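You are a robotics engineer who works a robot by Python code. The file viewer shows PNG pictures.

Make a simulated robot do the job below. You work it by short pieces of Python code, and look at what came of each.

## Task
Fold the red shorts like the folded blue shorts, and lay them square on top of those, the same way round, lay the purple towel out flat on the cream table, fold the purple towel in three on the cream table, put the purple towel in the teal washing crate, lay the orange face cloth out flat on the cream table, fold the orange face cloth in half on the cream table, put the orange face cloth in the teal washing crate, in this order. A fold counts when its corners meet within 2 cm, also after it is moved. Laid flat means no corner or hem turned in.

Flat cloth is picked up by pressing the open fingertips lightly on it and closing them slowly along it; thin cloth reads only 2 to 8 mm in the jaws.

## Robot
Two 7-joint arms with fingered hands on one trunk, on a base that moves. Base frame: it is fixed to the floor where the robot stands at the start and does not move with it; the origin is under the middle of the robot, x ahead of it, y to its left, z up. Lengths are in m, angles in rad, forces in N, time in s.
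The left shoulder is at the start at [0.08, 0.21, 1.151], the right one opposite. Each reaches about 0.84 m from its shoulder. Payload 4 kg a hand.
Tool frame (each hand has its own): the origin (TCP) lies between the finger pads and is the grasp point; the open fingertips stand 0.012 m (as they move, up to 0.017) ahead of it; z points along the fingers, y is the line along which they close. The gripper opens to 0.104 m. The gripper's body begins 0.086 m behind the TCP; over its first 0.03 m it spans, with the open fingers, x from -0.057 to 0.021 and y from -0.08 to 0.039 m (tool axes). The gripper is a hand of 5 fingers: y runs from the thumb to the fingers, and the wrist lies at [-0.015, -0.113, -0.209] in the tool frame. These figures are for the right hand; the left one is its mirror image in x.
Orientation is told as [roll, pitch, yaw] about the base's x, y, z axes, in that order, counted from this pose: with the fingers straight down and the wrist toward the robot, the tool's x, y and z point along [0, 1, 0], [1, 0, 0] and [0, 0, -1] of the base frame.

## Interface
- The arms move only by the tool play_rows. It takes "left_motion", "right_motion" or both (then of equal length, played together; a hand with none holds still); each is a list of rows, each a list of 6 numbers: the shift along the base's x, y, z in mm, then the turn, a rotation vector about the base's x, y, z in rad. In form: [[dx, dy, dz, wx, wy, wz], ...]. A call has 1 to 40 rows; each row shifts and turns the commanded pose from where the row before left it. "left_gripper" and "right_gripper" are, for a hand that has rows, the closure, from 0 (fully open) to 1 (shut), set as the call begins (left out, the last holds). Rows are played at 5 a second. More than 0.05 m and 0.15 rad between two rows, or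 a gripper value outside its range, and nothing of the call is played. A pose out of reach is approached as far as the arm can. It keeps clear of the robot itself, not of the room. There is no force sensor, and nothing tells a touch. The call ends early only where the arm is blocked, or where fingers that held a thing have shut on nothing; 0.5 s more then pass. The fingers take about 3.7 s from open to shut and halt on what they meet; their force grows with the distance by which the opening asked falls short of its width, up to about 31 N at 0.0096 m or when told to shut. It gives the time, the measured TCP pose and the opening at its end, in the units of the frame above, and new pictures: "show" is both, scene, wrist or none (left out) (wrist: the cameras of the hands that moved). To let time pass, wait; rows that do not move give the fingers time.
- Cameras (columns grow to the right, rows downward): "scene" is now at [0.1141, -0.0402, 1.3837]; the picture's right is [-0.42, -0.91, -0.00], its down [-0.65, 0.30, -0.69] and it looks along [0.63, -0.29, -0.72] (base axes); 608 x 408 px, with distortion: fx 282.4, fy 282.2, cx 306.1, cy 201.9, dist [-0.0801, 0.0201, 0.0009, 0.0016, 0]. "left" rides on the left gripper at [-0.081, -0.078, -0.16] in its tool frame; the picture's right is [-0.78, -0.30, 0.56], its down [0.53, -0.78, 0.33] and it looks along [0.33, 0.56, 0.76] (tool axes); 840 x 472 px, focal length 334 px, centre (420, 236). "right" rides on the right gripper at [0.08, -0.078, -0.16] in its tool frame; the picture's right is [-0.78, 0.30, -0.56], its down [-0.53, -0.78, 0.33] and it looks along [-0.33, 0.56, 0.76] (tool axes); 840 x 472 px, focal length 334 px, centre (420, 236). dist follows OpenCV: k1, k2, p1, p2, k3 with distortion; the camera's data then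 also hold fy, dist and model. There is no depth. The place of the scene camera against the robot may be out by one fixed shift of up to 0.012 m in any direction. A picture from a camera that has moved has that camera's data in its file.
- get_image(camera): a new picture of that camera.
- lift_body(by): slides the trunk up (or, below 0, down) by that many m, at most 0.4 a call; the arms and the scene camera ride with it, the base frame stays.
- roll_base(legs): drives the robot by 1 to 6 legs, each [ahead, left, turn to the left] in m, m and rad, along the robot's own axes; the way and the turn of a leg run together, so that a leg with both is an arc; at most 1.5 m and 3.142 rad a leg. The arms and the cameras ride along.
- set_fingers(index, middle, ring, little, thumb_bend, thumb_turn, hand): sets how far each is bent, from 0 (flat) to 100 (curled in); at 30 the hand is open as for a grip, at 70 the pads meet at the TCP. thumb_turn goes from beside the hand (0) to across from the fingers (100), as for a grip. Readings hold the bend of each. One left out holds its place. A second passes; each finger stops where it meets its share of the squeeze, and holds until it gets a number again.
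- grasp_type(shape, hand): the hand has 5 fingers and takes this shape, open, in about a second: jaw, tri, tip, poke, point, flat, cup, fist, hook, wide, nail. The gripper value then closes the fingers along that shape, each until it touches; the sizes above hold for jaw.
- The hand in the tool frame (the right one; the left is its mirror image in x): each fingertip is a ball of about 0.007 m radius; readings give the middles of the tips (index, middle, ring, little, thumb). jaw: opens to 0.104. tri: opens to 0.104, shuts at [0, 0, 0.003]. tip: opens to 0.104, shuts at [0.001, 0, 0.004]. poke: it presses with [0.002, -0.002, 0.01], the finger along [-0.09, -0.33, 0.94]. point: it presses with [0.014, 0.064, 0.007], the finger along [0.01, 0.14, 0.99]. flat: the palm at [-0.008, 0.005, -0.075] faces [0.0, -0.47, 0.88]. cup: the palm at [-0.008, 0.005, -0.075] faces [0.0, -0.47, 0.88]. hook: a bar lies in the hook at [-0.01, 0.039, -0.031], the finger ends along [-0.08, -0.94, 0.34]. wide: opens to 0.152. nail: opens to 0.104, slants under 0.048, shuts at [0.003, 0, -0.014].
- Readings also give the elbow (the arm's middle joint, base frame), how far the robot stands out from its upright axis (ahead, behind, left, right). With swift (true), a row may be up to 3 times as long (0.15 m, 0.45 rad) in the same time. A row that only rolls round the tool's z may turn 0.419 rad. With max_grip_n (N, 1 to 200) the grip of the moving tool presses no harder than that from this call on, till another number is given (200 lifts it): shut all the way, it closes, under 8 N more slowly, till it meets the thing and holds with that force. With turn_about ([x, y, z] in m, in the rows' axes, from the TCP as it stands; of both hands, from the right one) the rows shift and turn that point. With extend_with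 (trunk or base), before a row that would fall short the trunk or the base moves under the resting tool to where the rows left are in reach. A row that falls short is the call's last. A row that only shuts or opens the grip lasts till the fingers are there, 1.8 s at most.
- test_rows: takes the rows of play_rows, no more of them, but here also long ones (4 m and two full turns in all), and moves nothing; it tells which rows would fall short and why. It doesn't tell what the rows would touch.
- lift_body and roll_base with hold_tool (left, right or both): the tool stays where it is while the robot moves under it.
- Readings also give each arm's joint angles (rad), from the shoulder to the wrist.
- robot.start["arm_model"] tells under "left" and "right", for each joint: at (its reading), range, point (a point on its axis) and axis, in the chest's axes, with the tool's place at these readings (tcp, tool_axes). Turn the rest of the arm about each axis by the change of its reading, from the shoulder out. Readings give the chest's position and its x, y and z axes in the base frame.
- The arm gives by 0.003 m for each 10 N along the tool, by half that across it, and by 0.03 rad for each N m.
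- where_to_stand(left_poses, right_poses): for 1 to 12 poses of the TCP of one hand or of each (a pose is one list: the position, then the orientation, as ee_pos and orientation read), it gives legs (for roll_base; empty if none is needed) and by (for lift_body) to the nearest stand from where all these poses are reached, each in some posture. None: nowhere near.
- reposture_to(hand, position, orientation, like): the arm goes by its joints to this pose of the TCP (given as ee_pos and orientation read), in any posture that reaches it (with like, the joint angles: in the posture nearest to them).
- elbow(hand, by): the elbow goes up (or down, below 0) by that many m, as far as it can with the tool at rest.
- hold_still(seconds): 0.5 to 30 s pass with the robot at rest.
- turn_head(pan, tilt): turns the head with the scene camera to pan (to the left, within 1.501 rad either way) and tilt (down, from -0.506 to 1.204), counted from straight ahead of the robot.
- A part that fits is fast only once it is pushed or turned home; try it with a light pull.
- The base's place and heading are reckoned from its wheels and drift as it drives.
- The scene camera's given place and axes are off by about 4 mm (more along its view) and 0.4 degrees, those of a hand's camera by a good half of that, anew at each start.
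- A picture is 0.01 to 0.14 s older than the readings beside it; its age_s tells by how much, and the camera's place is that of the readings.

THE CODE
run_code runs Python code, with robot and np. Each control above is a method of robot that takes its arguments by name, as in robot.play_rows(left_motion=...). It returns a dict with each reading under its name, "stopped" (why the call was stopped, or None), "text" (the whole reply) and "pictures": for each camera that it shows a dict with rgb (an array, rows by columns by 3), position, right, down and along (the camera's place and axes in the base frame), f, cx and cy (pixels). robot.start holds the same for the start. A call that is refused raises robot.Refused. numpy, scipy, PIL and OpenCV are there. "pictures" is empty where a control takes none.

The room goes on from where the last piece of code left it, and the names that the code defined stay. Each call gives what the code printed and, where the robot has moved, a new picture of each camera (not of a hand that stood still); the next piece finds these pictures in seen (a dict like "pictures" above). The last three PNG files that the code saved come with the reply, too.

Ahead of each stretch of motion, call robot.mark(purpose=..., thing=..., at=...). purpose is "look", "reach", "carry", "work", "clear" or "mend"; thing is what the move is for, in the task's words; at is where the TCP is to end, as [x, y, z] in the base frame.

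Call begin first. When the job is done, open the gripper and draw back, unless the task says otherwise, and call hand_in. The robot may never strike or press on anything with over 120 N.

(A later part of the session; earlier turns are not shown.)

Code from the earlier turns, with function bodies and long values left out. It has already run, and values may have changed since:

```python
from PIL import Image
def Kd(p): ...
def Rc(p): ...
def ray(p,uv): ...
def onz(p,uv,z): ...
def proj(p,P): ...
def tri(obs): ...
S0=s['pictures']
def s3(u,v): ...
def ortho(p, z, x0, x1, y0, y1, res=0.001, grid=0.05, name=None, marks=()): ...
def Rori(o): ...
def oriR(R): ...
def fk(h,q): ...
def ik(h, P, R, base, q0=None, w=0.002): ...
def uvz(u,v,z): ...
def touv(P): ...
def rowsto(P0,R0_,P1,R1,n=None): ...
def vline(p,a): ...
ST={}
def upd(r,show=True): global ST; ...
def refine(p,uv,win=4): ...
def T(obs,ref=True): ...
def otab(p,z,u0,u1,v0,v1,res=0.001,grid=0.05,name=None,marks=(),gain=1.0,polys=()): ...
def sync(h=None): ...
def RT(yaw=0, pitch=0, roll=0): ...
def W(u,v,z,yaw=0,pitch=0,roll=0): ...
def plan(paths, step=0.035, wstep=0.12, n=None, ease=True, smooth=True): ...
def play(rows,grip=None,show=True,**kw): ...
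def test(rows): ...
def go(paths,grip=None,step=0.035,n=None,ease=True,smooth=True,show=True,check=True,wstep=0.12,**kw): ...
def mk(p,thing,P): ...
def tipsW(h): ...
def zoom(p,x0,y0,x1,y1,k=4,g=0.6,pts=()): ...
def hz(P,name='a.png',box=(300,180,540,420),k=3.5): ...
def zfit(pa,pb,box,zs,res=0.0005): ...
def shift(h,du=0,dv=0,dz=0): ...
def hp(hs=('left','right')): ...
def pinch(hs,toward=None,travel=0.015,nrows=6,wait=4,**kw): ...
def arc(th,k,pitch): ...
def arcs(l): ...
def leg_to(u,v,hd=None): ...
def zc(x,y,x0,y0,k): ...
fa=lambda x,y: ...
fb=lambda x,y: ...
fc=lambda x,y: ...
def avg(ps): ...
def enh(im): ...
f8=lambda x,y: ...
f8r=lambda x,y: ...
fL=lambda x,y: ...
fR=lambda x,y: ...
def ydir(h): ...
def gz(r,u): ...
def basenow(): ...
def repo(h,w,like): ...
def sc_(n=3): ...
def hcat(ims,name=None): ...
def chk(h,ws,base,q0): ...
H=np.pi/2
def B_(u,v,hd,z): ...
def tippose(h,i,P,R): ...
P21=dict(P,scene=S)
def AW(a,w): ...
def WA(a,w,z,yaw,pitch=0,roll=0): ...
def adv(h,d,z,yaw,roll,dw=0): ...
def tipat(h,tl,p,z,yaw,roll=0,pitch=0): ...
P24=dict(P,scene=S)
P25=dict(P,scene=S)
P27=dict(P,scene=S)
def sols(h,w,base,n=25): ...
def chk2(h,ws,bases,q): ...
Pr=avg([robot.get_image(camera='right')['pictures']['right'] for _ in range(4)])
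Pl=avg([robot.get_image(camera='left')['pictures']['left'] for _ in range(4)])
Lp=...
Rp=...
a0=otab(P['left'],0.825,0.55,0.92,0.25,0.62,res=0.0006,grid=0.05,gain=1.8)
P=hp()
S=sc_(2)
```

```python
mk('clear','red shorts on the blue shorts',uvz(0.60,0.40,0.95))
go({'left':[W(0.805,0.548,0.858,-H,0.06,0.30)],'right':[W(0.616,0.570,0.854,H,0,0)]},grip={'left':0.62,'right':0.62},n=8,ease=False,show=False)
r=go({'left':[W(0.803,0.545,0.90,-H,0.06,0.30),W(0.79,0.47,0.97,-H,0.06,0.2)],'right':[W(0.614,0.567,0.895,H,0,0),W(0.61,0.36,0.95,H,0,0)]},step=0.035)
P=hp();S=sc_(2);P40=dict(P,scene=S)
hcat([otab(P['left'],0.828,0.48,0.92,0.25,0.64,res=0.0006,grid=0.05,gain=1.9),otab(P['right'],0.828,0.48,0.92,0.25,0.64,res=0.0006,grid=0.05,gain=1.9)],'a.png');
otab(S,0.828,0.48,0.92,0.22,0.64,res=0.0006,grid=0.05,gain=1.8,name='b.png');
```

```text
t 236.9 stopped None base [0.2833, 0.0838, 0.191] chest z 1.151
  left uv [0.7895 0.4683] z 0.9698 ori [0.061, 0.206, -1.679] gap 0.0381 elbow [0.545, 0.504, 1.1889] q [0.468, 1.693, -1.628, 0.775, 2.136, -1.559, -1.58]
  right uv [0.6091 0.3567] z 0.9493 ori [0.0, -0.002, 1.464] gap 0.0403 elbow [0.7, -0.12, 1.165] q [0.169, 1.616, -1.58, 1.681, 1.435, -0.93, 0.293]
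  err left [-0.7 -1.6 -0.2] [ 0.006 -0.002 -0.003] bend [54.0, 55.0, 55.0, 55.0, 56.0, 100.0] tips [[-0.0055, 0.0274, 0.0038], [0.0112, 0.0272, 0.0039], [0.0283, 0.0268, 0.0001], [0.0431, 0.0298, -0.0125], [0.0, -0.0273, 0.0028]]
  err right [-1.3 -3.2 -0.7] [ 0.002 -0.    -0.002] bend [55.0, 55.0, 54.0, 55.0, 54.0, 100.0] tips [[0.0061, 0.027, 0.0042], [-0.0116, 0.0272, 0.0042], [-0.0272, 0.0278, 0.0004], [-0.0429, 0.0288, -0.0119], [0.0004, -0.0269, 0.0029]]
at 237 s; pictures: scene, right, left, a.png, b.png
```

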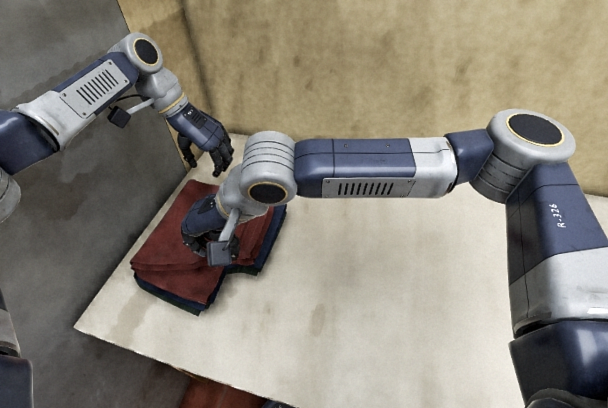

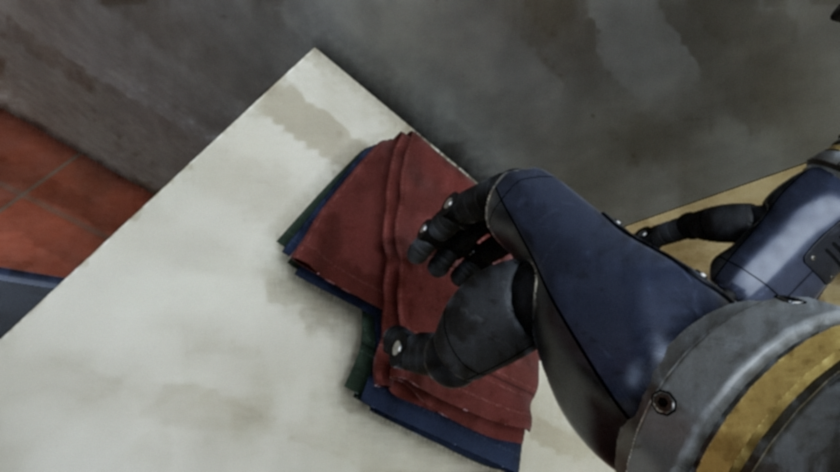

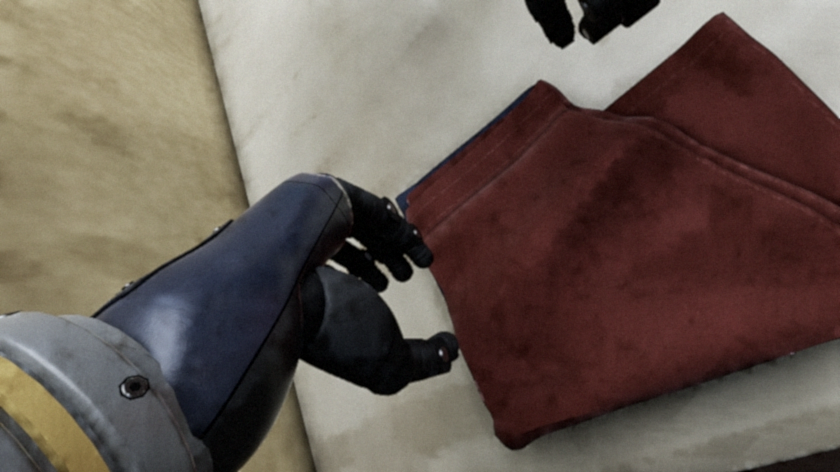

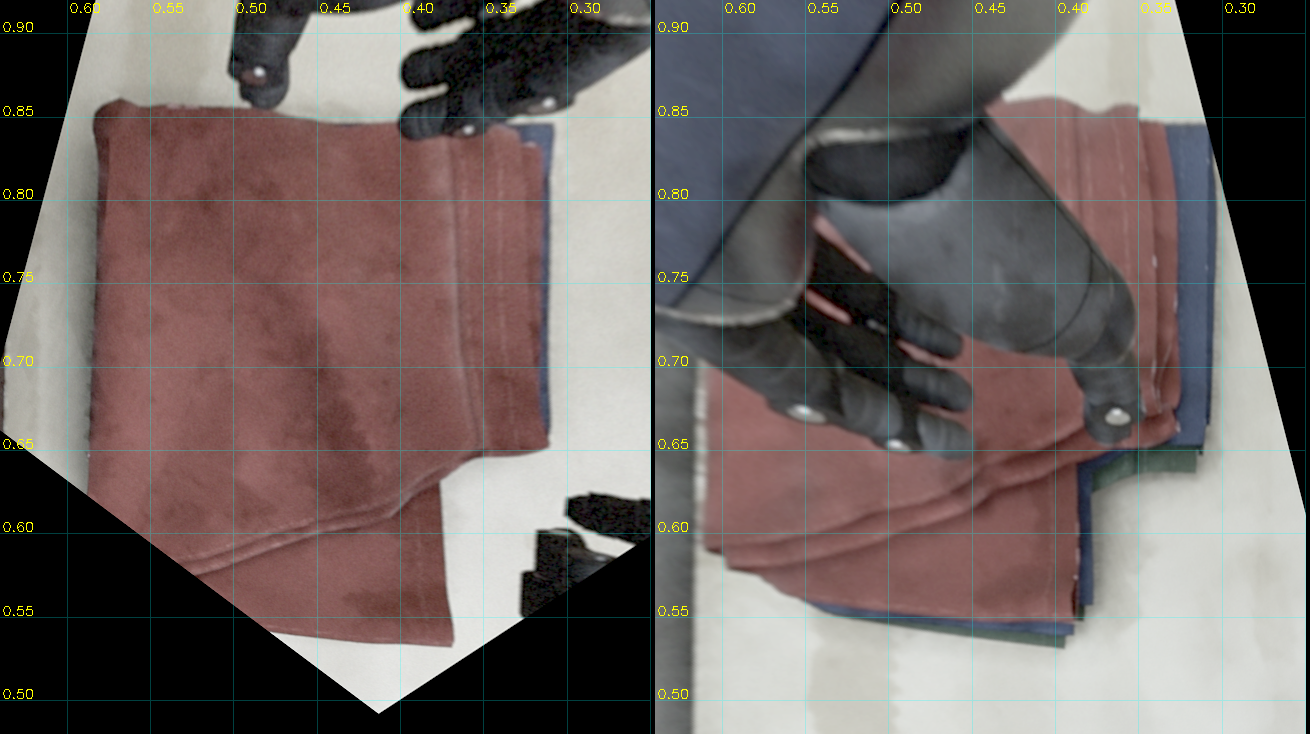

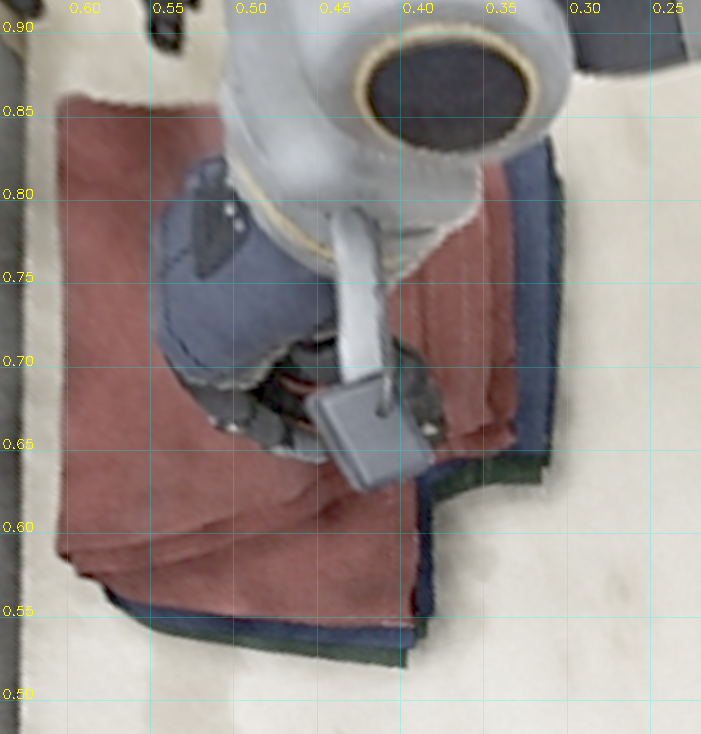

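```python
Pr=avg([robot.get_image(camera='right')['pictures']['right'] for _ in range(6)]);Pl=avg([robot.get_image(camera='left')['pictures']['left'] for _ in range(6)])
Image.fromarray(zoom(Pr,260,220,560,472,k=5,g=0.45)).save('a.png')
Image.fromarray(zoom(Pl,380,0,760,260,k=4,g=0.45)).save('b.png')
```

```text
at 237 s; pictures: a.png, b.png
```

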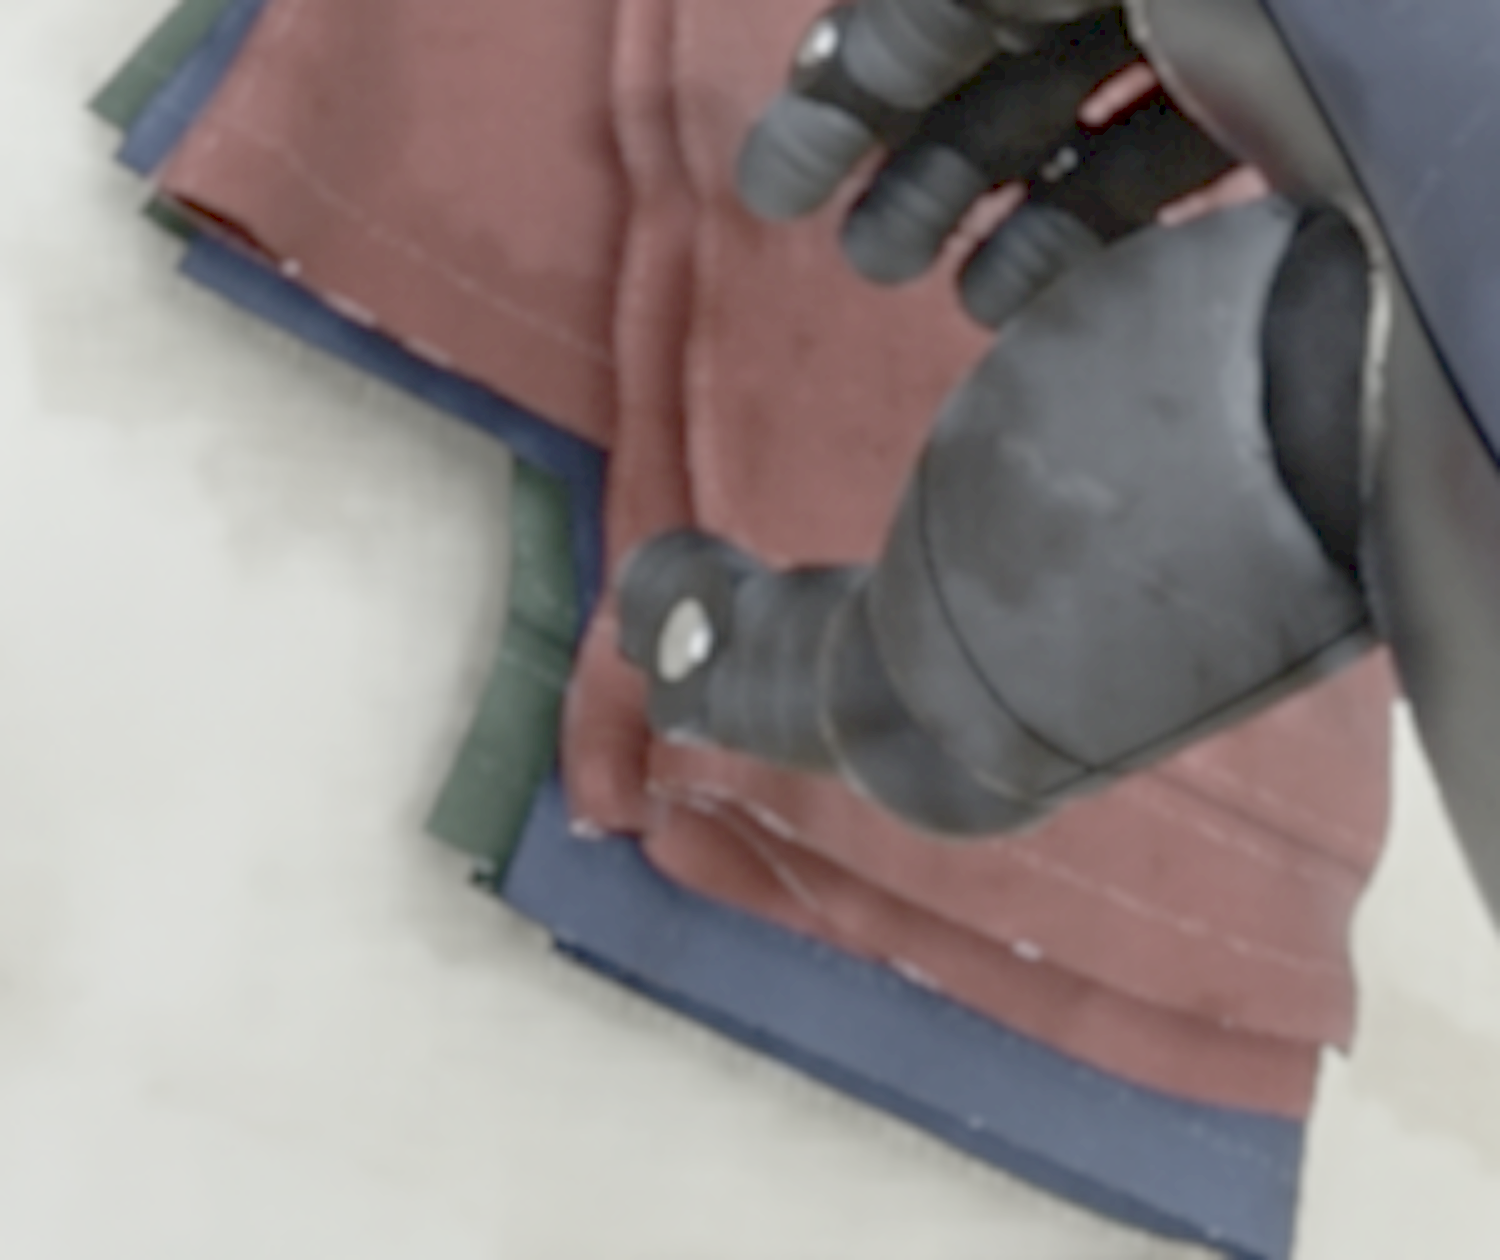

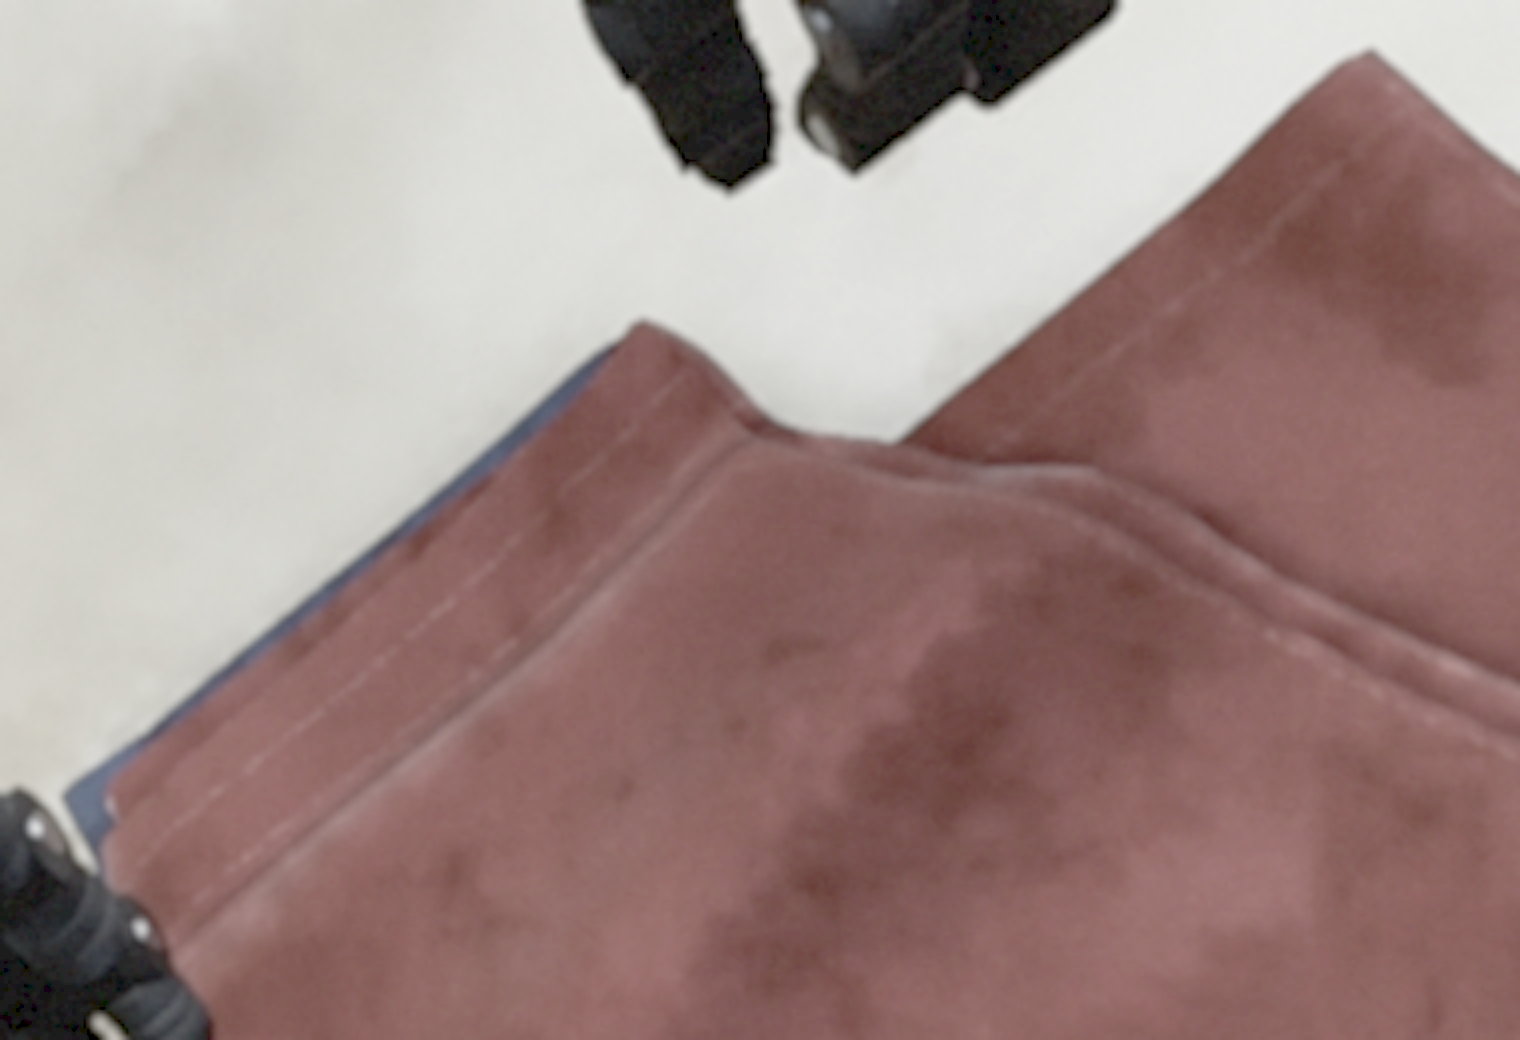

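```python
zr=lambda x,y: zc(x,y,260,220,5); zl=lambda x,y: zc(x,y,380,0,4)
print('red hem top');T([(Pr,zr(160,185)),(Pl,zl(1370,48))],ref=False)
print('red waist top near');T([(Pr,zr(648,790)),(Pl,zl(643,320))],ref=False)
print('red waist far inner');T([(Pr,zr(1305,1120)),(Pl,zl(110,797))],ref=False)
print('red waist far outer');T([(Pr,zr(1350,1052)),(Pl,zl(103,848))],ref=False)
print('blue waist far');T([(Pr,zr(1292,1255)),(Pl,zl(64,795))],ref=False)
for nm,px,z in [('red waist low near',(575,835),0.832),('red hem low',(150,200),0.826),('blue waist near outer',(500,890),0.822),('blue waist near inner',(553,945),0.818),('blue hem inner',(178,268),0.82),('blue hem outer',(115,158),0.817),('red hem at flap',(610,448),0.828),('blue hem at flap',(510,440),0.82)]:
    print(nm,touv(onz(Pr,zr(*px),z)))
print('red hem at flap L',touv(onz(Pl,zl(900,442),0.828)),touv(onz(Pl,zl(900,442),0.834)))
print('fold far corner');T([(Pl,(516,449)),(S,(187,180))],ref=False)
```

```text
red hem top
[0.5458 0.3801] 0.8522 [0.0008, 0.0008]
red waist top near
[0.6569 0.3306] 0.858 [0.0007, 0.0007]
red waist far inner
[0.8247 0.3309] 0.8463 [0.0001, 0.0001]
red waist far outer
[0.8309 0.345 ] 0.8507 [0.0004, 0.0004]
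blue waist far
[0.8444 0.3101] 0.8297 [0.0002, 0.0002]
red waist low near [0.6607 0.3242]
red hem low [0.5482 0.3867]
blue waist near outer [0.6558 0.3132]
blue waist near inner [0.6705 0.3093]
blue hem inner [0.5585 0.3809]
blue hem outer [0.5401 0.3937]
red hem at flap [0.6422 0.3878]
blue hem at flap [0.6261 0.3828]
red hem at flap L [0.6307 0.3771] [0.632  0.3798]
fold far corner
[0.8273 0.5768] 0.8658 [0.0034, 0.0034]
at 237 s; pictures: none, as the robot has not moved
```

```python
w=W(0.60,0.265,0.865,H,0,0.7)
mk('look','red shorts, hem of the lower leg',w[0])
r=go({'right':[W(0.605,0.29,0.92,H,0,0.35),w]},step=0.035)
Pr2=avg([robot.get_image(camera='right')['pictures']['right'] for _ in range(6)]);S=sc_(4)
Image.fromarray(zoom(Pr2,250,120,530,400,k=5,g=0.45)).save('a.png')
otab(S,0.835,0.48,0.92,0.22,0.64,res=0.0006,grid=0.05,gain=1.8,name='b.png');
```

```text
t 239.6 stopped None base [0.2833, 0.0838, 0.191] chest z 1.1515
  left uv [0.7895 0.4675] z 0.9704 ori [0.061, 0.206, -1.679] gap 0.0381 elbow [0.545, 0.503, 1.189] q [0.466, 1.693, -1.628, 0.773, 2.136, -1.559, -1.581]
  right uv [0.599  0.2618] z 0.8645 ori [0.005, -0.698, 1.457] gap 0.0403 elbow [0.597, -0.309, 1.048] q [0.935, 1.18, -2.194, 1.958, 0.934, 0.138, 0.0]
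  err right [-1.4 -3.1 -0.5] [-0.002  0.004 -0.006] bend [55.0, 55.0, 54.0, 55.0, 54.0, 100.0] tips [[0.0061, 0.027, 0.0042], [-0.0116, 0.0272, 0.0042], [-0.0272, 0.0278, 0.0004], [-0.0429, 0.0288, -0.0119], [0.0004, -0.0269, 0.0029]]
at 240 s; pictures: scene, right, a.png, b.png
```

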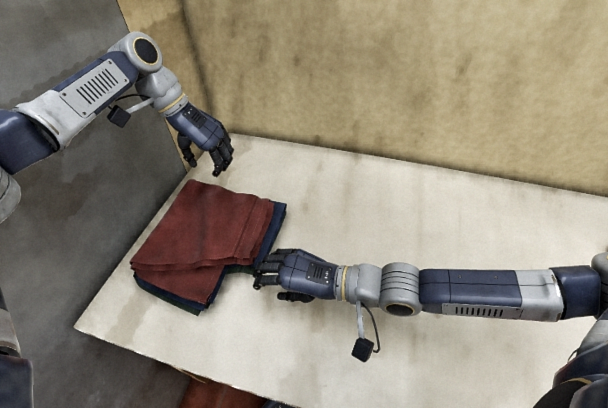

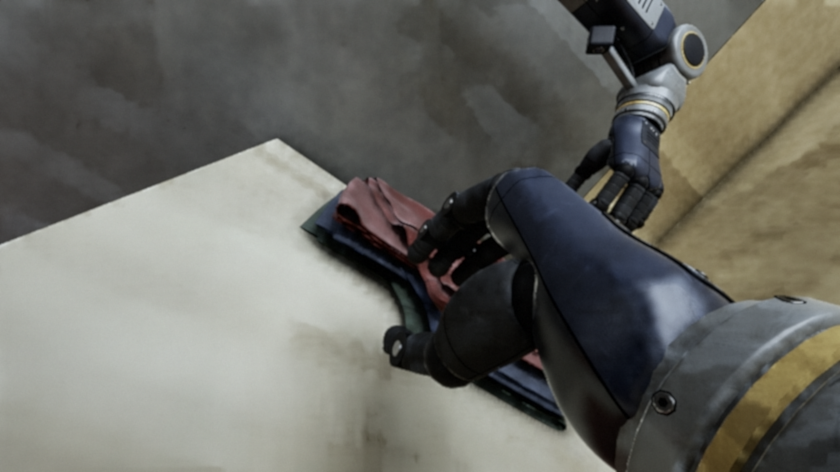

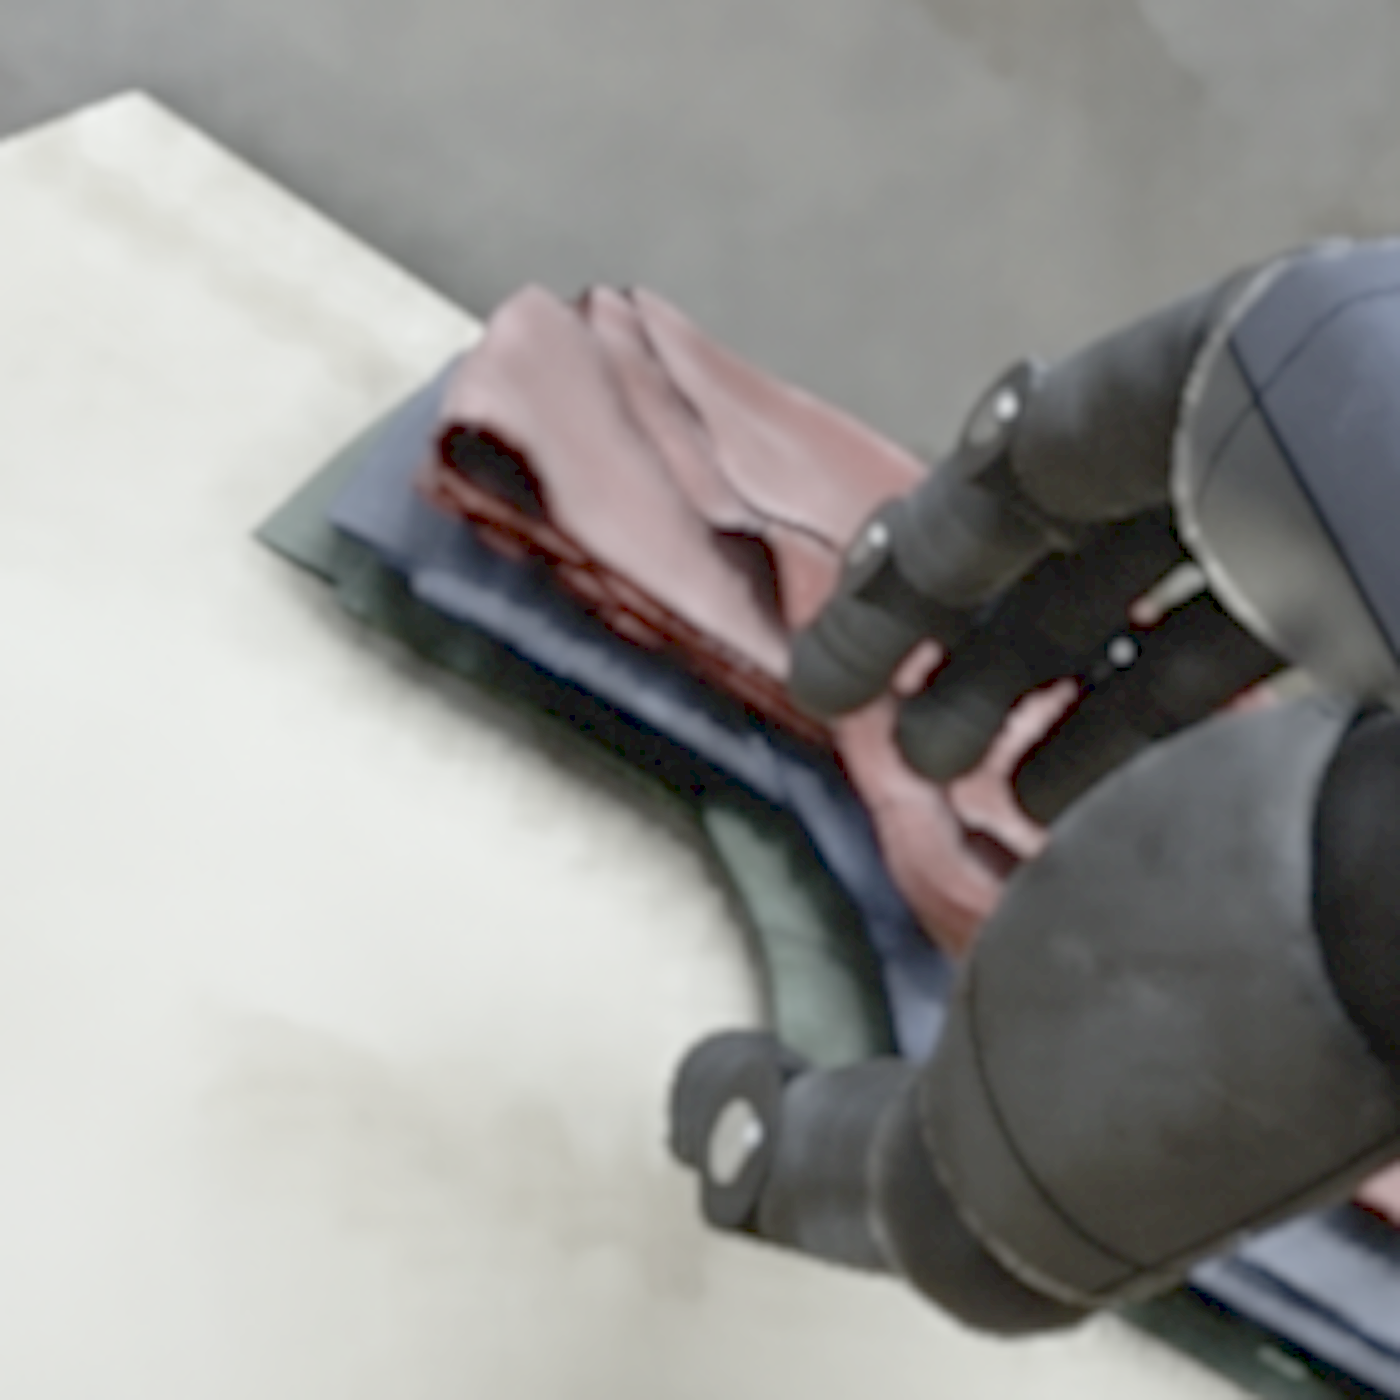

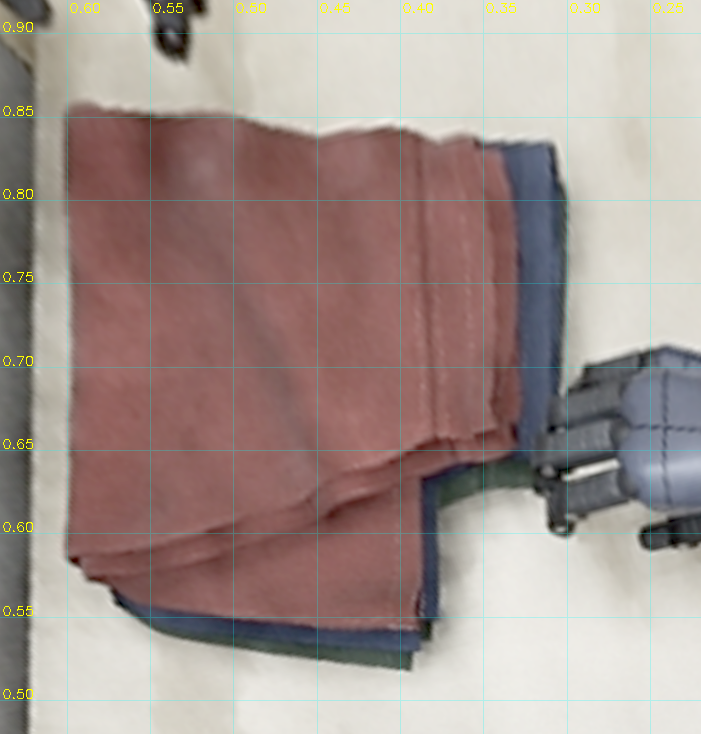

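```python
iL=ST['left_fingertips'][0];iR=ST['right_fingertips'][0]
L=[tipat('left',iL,(0.793,0.42),0.92,-H,0.22,0.03),tipat('left',iL,(0.793,0.378),0.872,-H,0.25,0.03),tipat('left',iL,(0.793,0.367),0.836,-H,0.25,0.03)]
R=[tipat('right',iR,(0.64,0.325),0.895,H,0.3),tipat('right',iR,(0.672,0.358),0.877,H,-0.1),tipat('right',iR,(0.672,0.352),0.836,H,-0.15)]
mk('work','red shorts, waistband smoothed onto the blue one',R[-1][0])
r=go({'left':L,'right':R},step=0.03,show=False)
for h in('left','right'): print([(touv(t),round(t[2],4)) for t in tipsW(h)[[0,1,4]]])
r=go({'left':[shift('left',0.006,-0.021,0)],'right':[shift('right',-0.003,-0.017,0)]},n=6,show=False)
for h in('left','right'): print([(touv(t),round(t[2],4)) for t in tipsW(h)[[0,1,4]]])
P=hp();P41=dict(P)
hcat([otab(P['left'],0.832,0.52,0.88,0.25,0.5,res=0.0005,grid=0.02,gain=1.9),otab(P['right'],0.832,0.52,0.88,0.25,0.6,res=0.0005,grid=0.02,gain=1.9)],'a.png');
```

```text
[(array([0.7907, 0.3676]), np.float64(0.8443)), (array([0.8086, 0.367 ]), np.float64(0.8443)), (array([0.7972, 0.4163]), np.float64(0.8566))]
[(array([0.6709, 0.3516]), np.float64(0.8437)), (array([0.6872, 0.3524]), np.float64(0.8451)), (array([0.6762, 0.2998]), np.float64(0.8517))]
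[(array([0.7961, 0.3487]), np.float64(0.843)), (array([0.8137, 0.3476]), np.float64(0.8441)), (array([0.8021, 0.4003]), np.float64(0.8578))]
[(array([0.6693, 0.3388]), np.float64(0.8441)), (array([0.6858, 0.338 ]), np.float64(0.8449)), (array([0.6745, 0.2854]), np.float64(0.8513))]
at 244 s; pictures: scene, right, left, a.png
```

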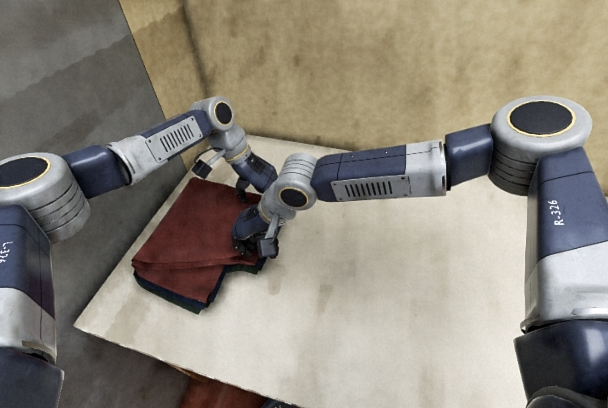

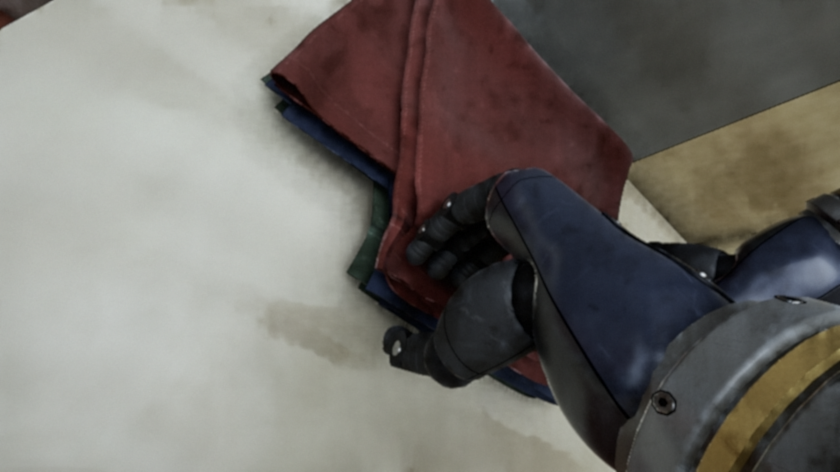

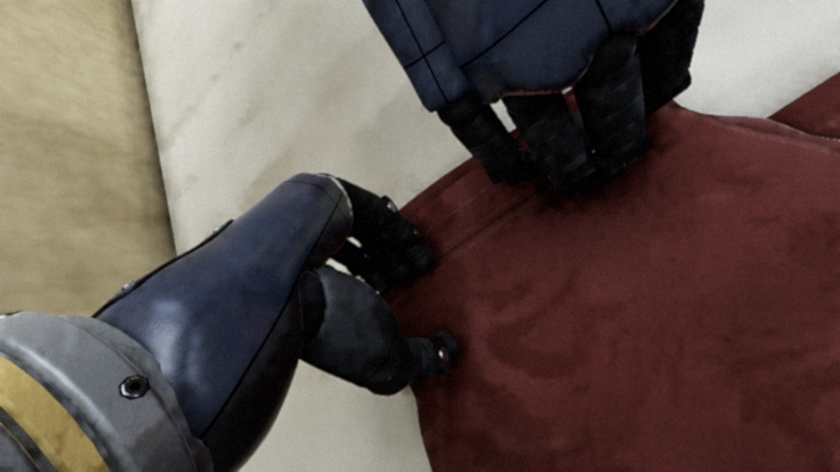

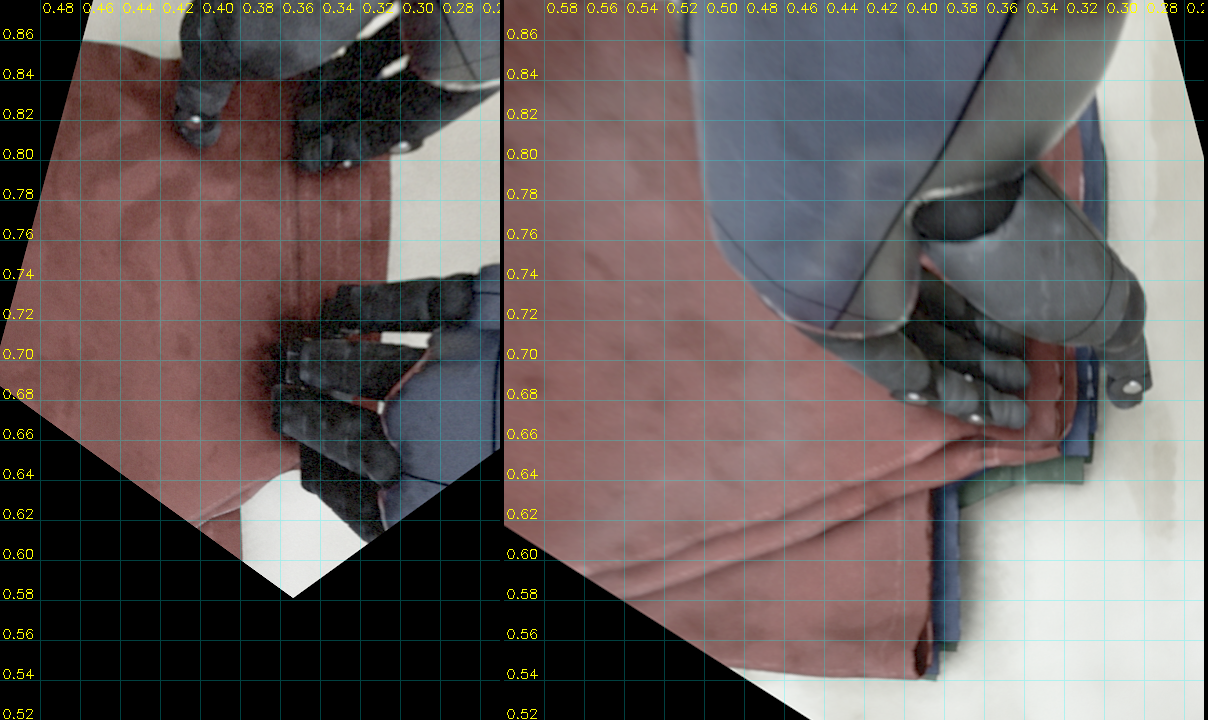

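```python
mk('clear','red shorts on the blue shorts',uvz(0.60,0.25,0.95))
r=go({'left':[shift('left',0,0,0.03),W(0.76,0.40,0.97,-H,0.03,0.15)],'right':[shift('right',0,0,0.03),W(0.61,0.22,0.94,H,0,0.1)]},step=0.035)
Pr=avg([robot.get_image(camera='right')['pictures']['right'] for _ in range(6)]);Pl=avg([robot.get_image(camera='left')['pictures']['left'] for _ in range(6)]);S=sc_(4)
hcat([otab(Pl,0.838,0.48,0.92,0.25,0.64,res=0.0006,grid=0.05,gain=1.9),otab(Pr,0.838,0.48,0.92,0.25,0.64,res=0.0006,grid=0.05,gain=1.9)],'a.png');
otab(S,0.838,0.48,0.92,0.22,0.64,res=0.0006,grid=0.05,gain=1.8,name='b.png');
```

```text
t 246.7 stopped None base [0.2833, 0.0839, 0.191] chest z 1.1501
  left uv [0.759  0.3981] z 0.9704 ori [0.031, 0.157, -1.679] gap 0.0388 elbow [0.535, 0.515, 1.186] q [0.517, 1.691, -1.59, 1.054, 2.152, -1.47, -1.358]
  right uv [0.6095 0.2175] z 0.9406 ori [-0.002, -0.103, 1.464] gap 0.0403 elbow [0.641, -0.273, 1.218] q [0.728, 1.785, -1.749, 2.126, 1.543, -0.564, 0.168]
  err left [-1.2 -1.7  0.4] [ 0.007 -0.002 -0.003] bend [55.0, 54.0, 54.0, 55.0, 56.0, 100.0] tips [[-0.0057, 0.0272, 0.0036], [0.0114, 0.0271, 0.0035], [0.0278, 0.028, 0.0011], [0.0431, 0.0298, -0.0125], [-0.0007, -0.0274, 0.0033]]
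  err right [-0.8 -2.5  0.6] [ 0.003 -0.002 -0.002] bend [55.0, 54.0, 55.0, 55.0, 54.0, 100.0] tips [[0.006, 0.0276, 0.004], [-0.0114, 0.0273, 0.0043], [-0.0277, 0.0275, 0.0005], [-0.0429, 0.0288, -0.0119], [0.0004, -0.0269, 0.0029]]
at 247 s; pictures: scene, right, left, a.png, b.png
```

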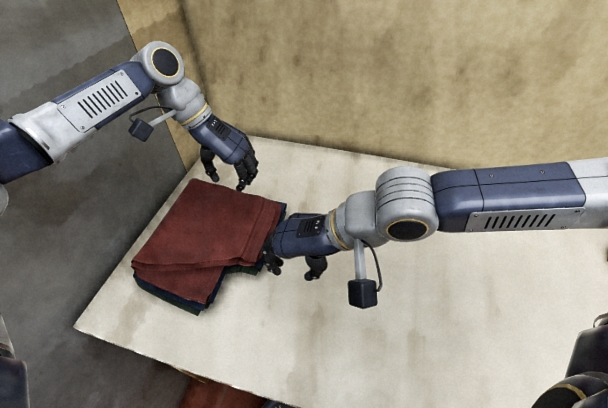

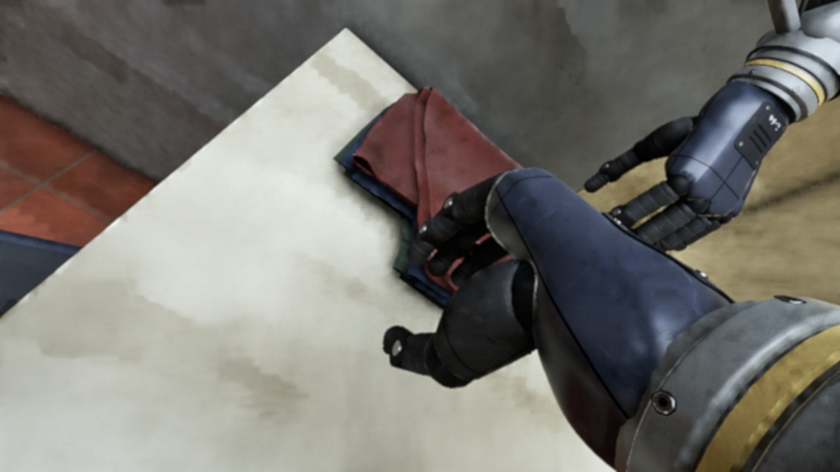

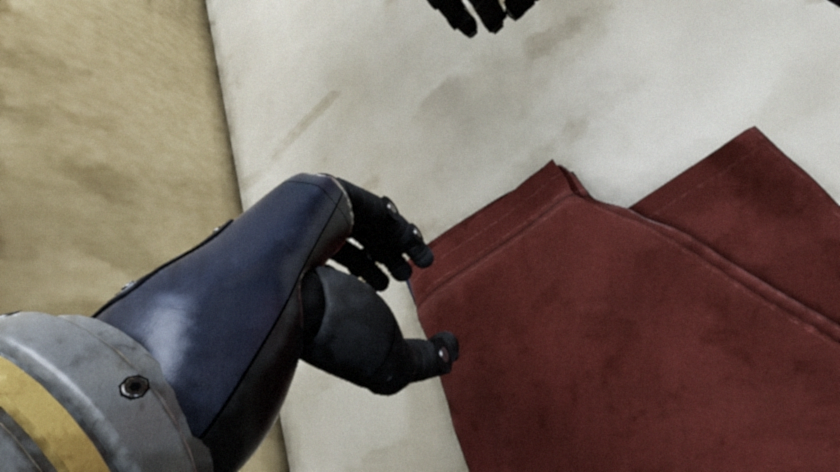

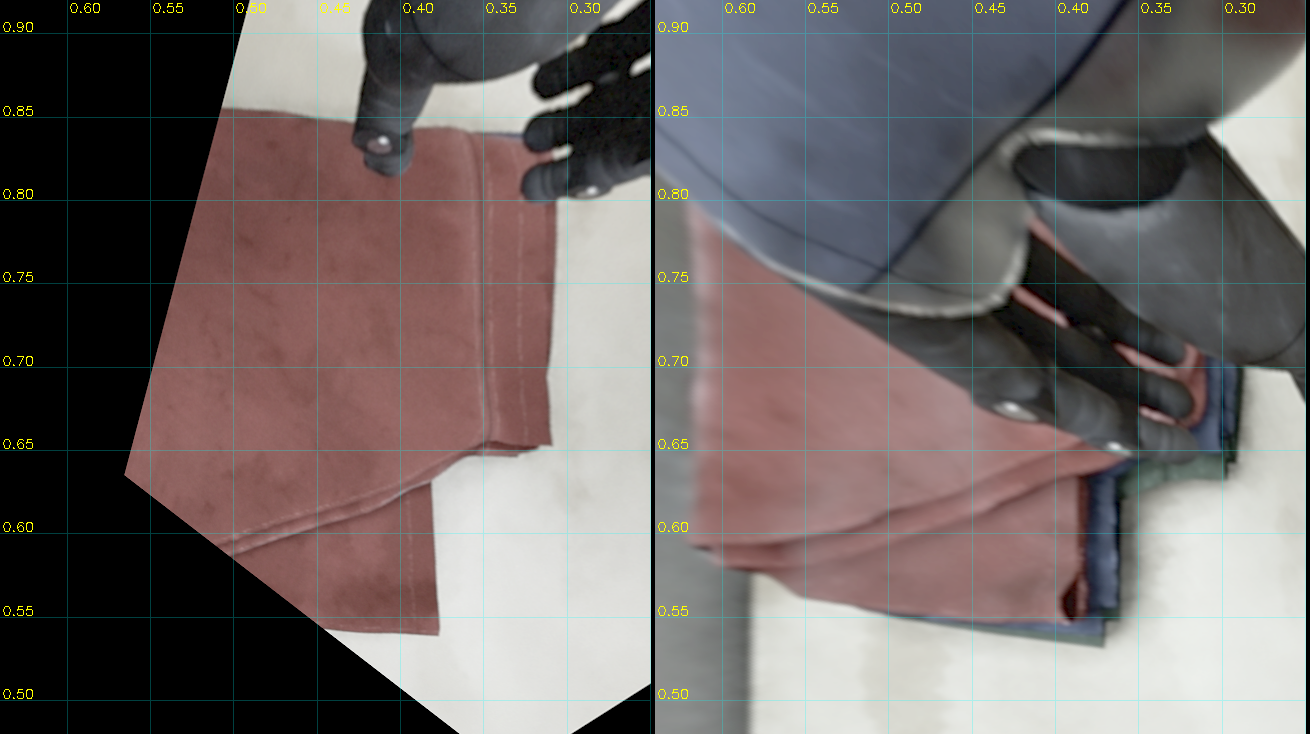

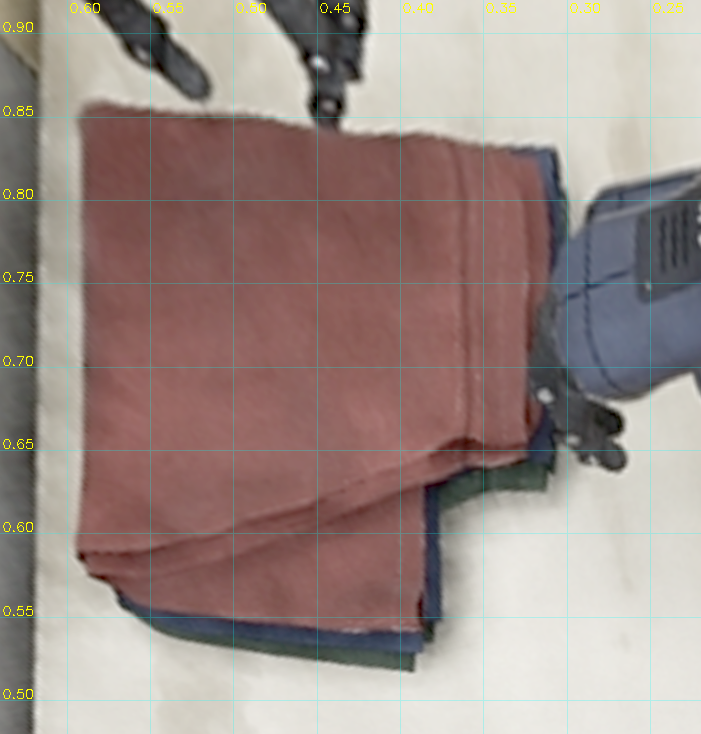

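```python
hcat([zoom(P27['left'],200,0,400,240,k=4,g=0.6),zoom(P21['left'],280,0,440,220,k=4.4,g=0.6)],'a.png')
hcat([zoom(P27['right'],0,200,400,472,k=2.2,g=0.6),zoom(P24['right'],0,200,420,472,k=2.2,g=0.6)],'b.png')
hcat([zoom(P25['scene'],455,225,600,330,k=6,g=0.6),zoom(S0['right'],0,0,840,472,k=1.1,g=0.7)],'c.png');
```

```text
at 247 s; pictures: a.png, b.png, c.png
```

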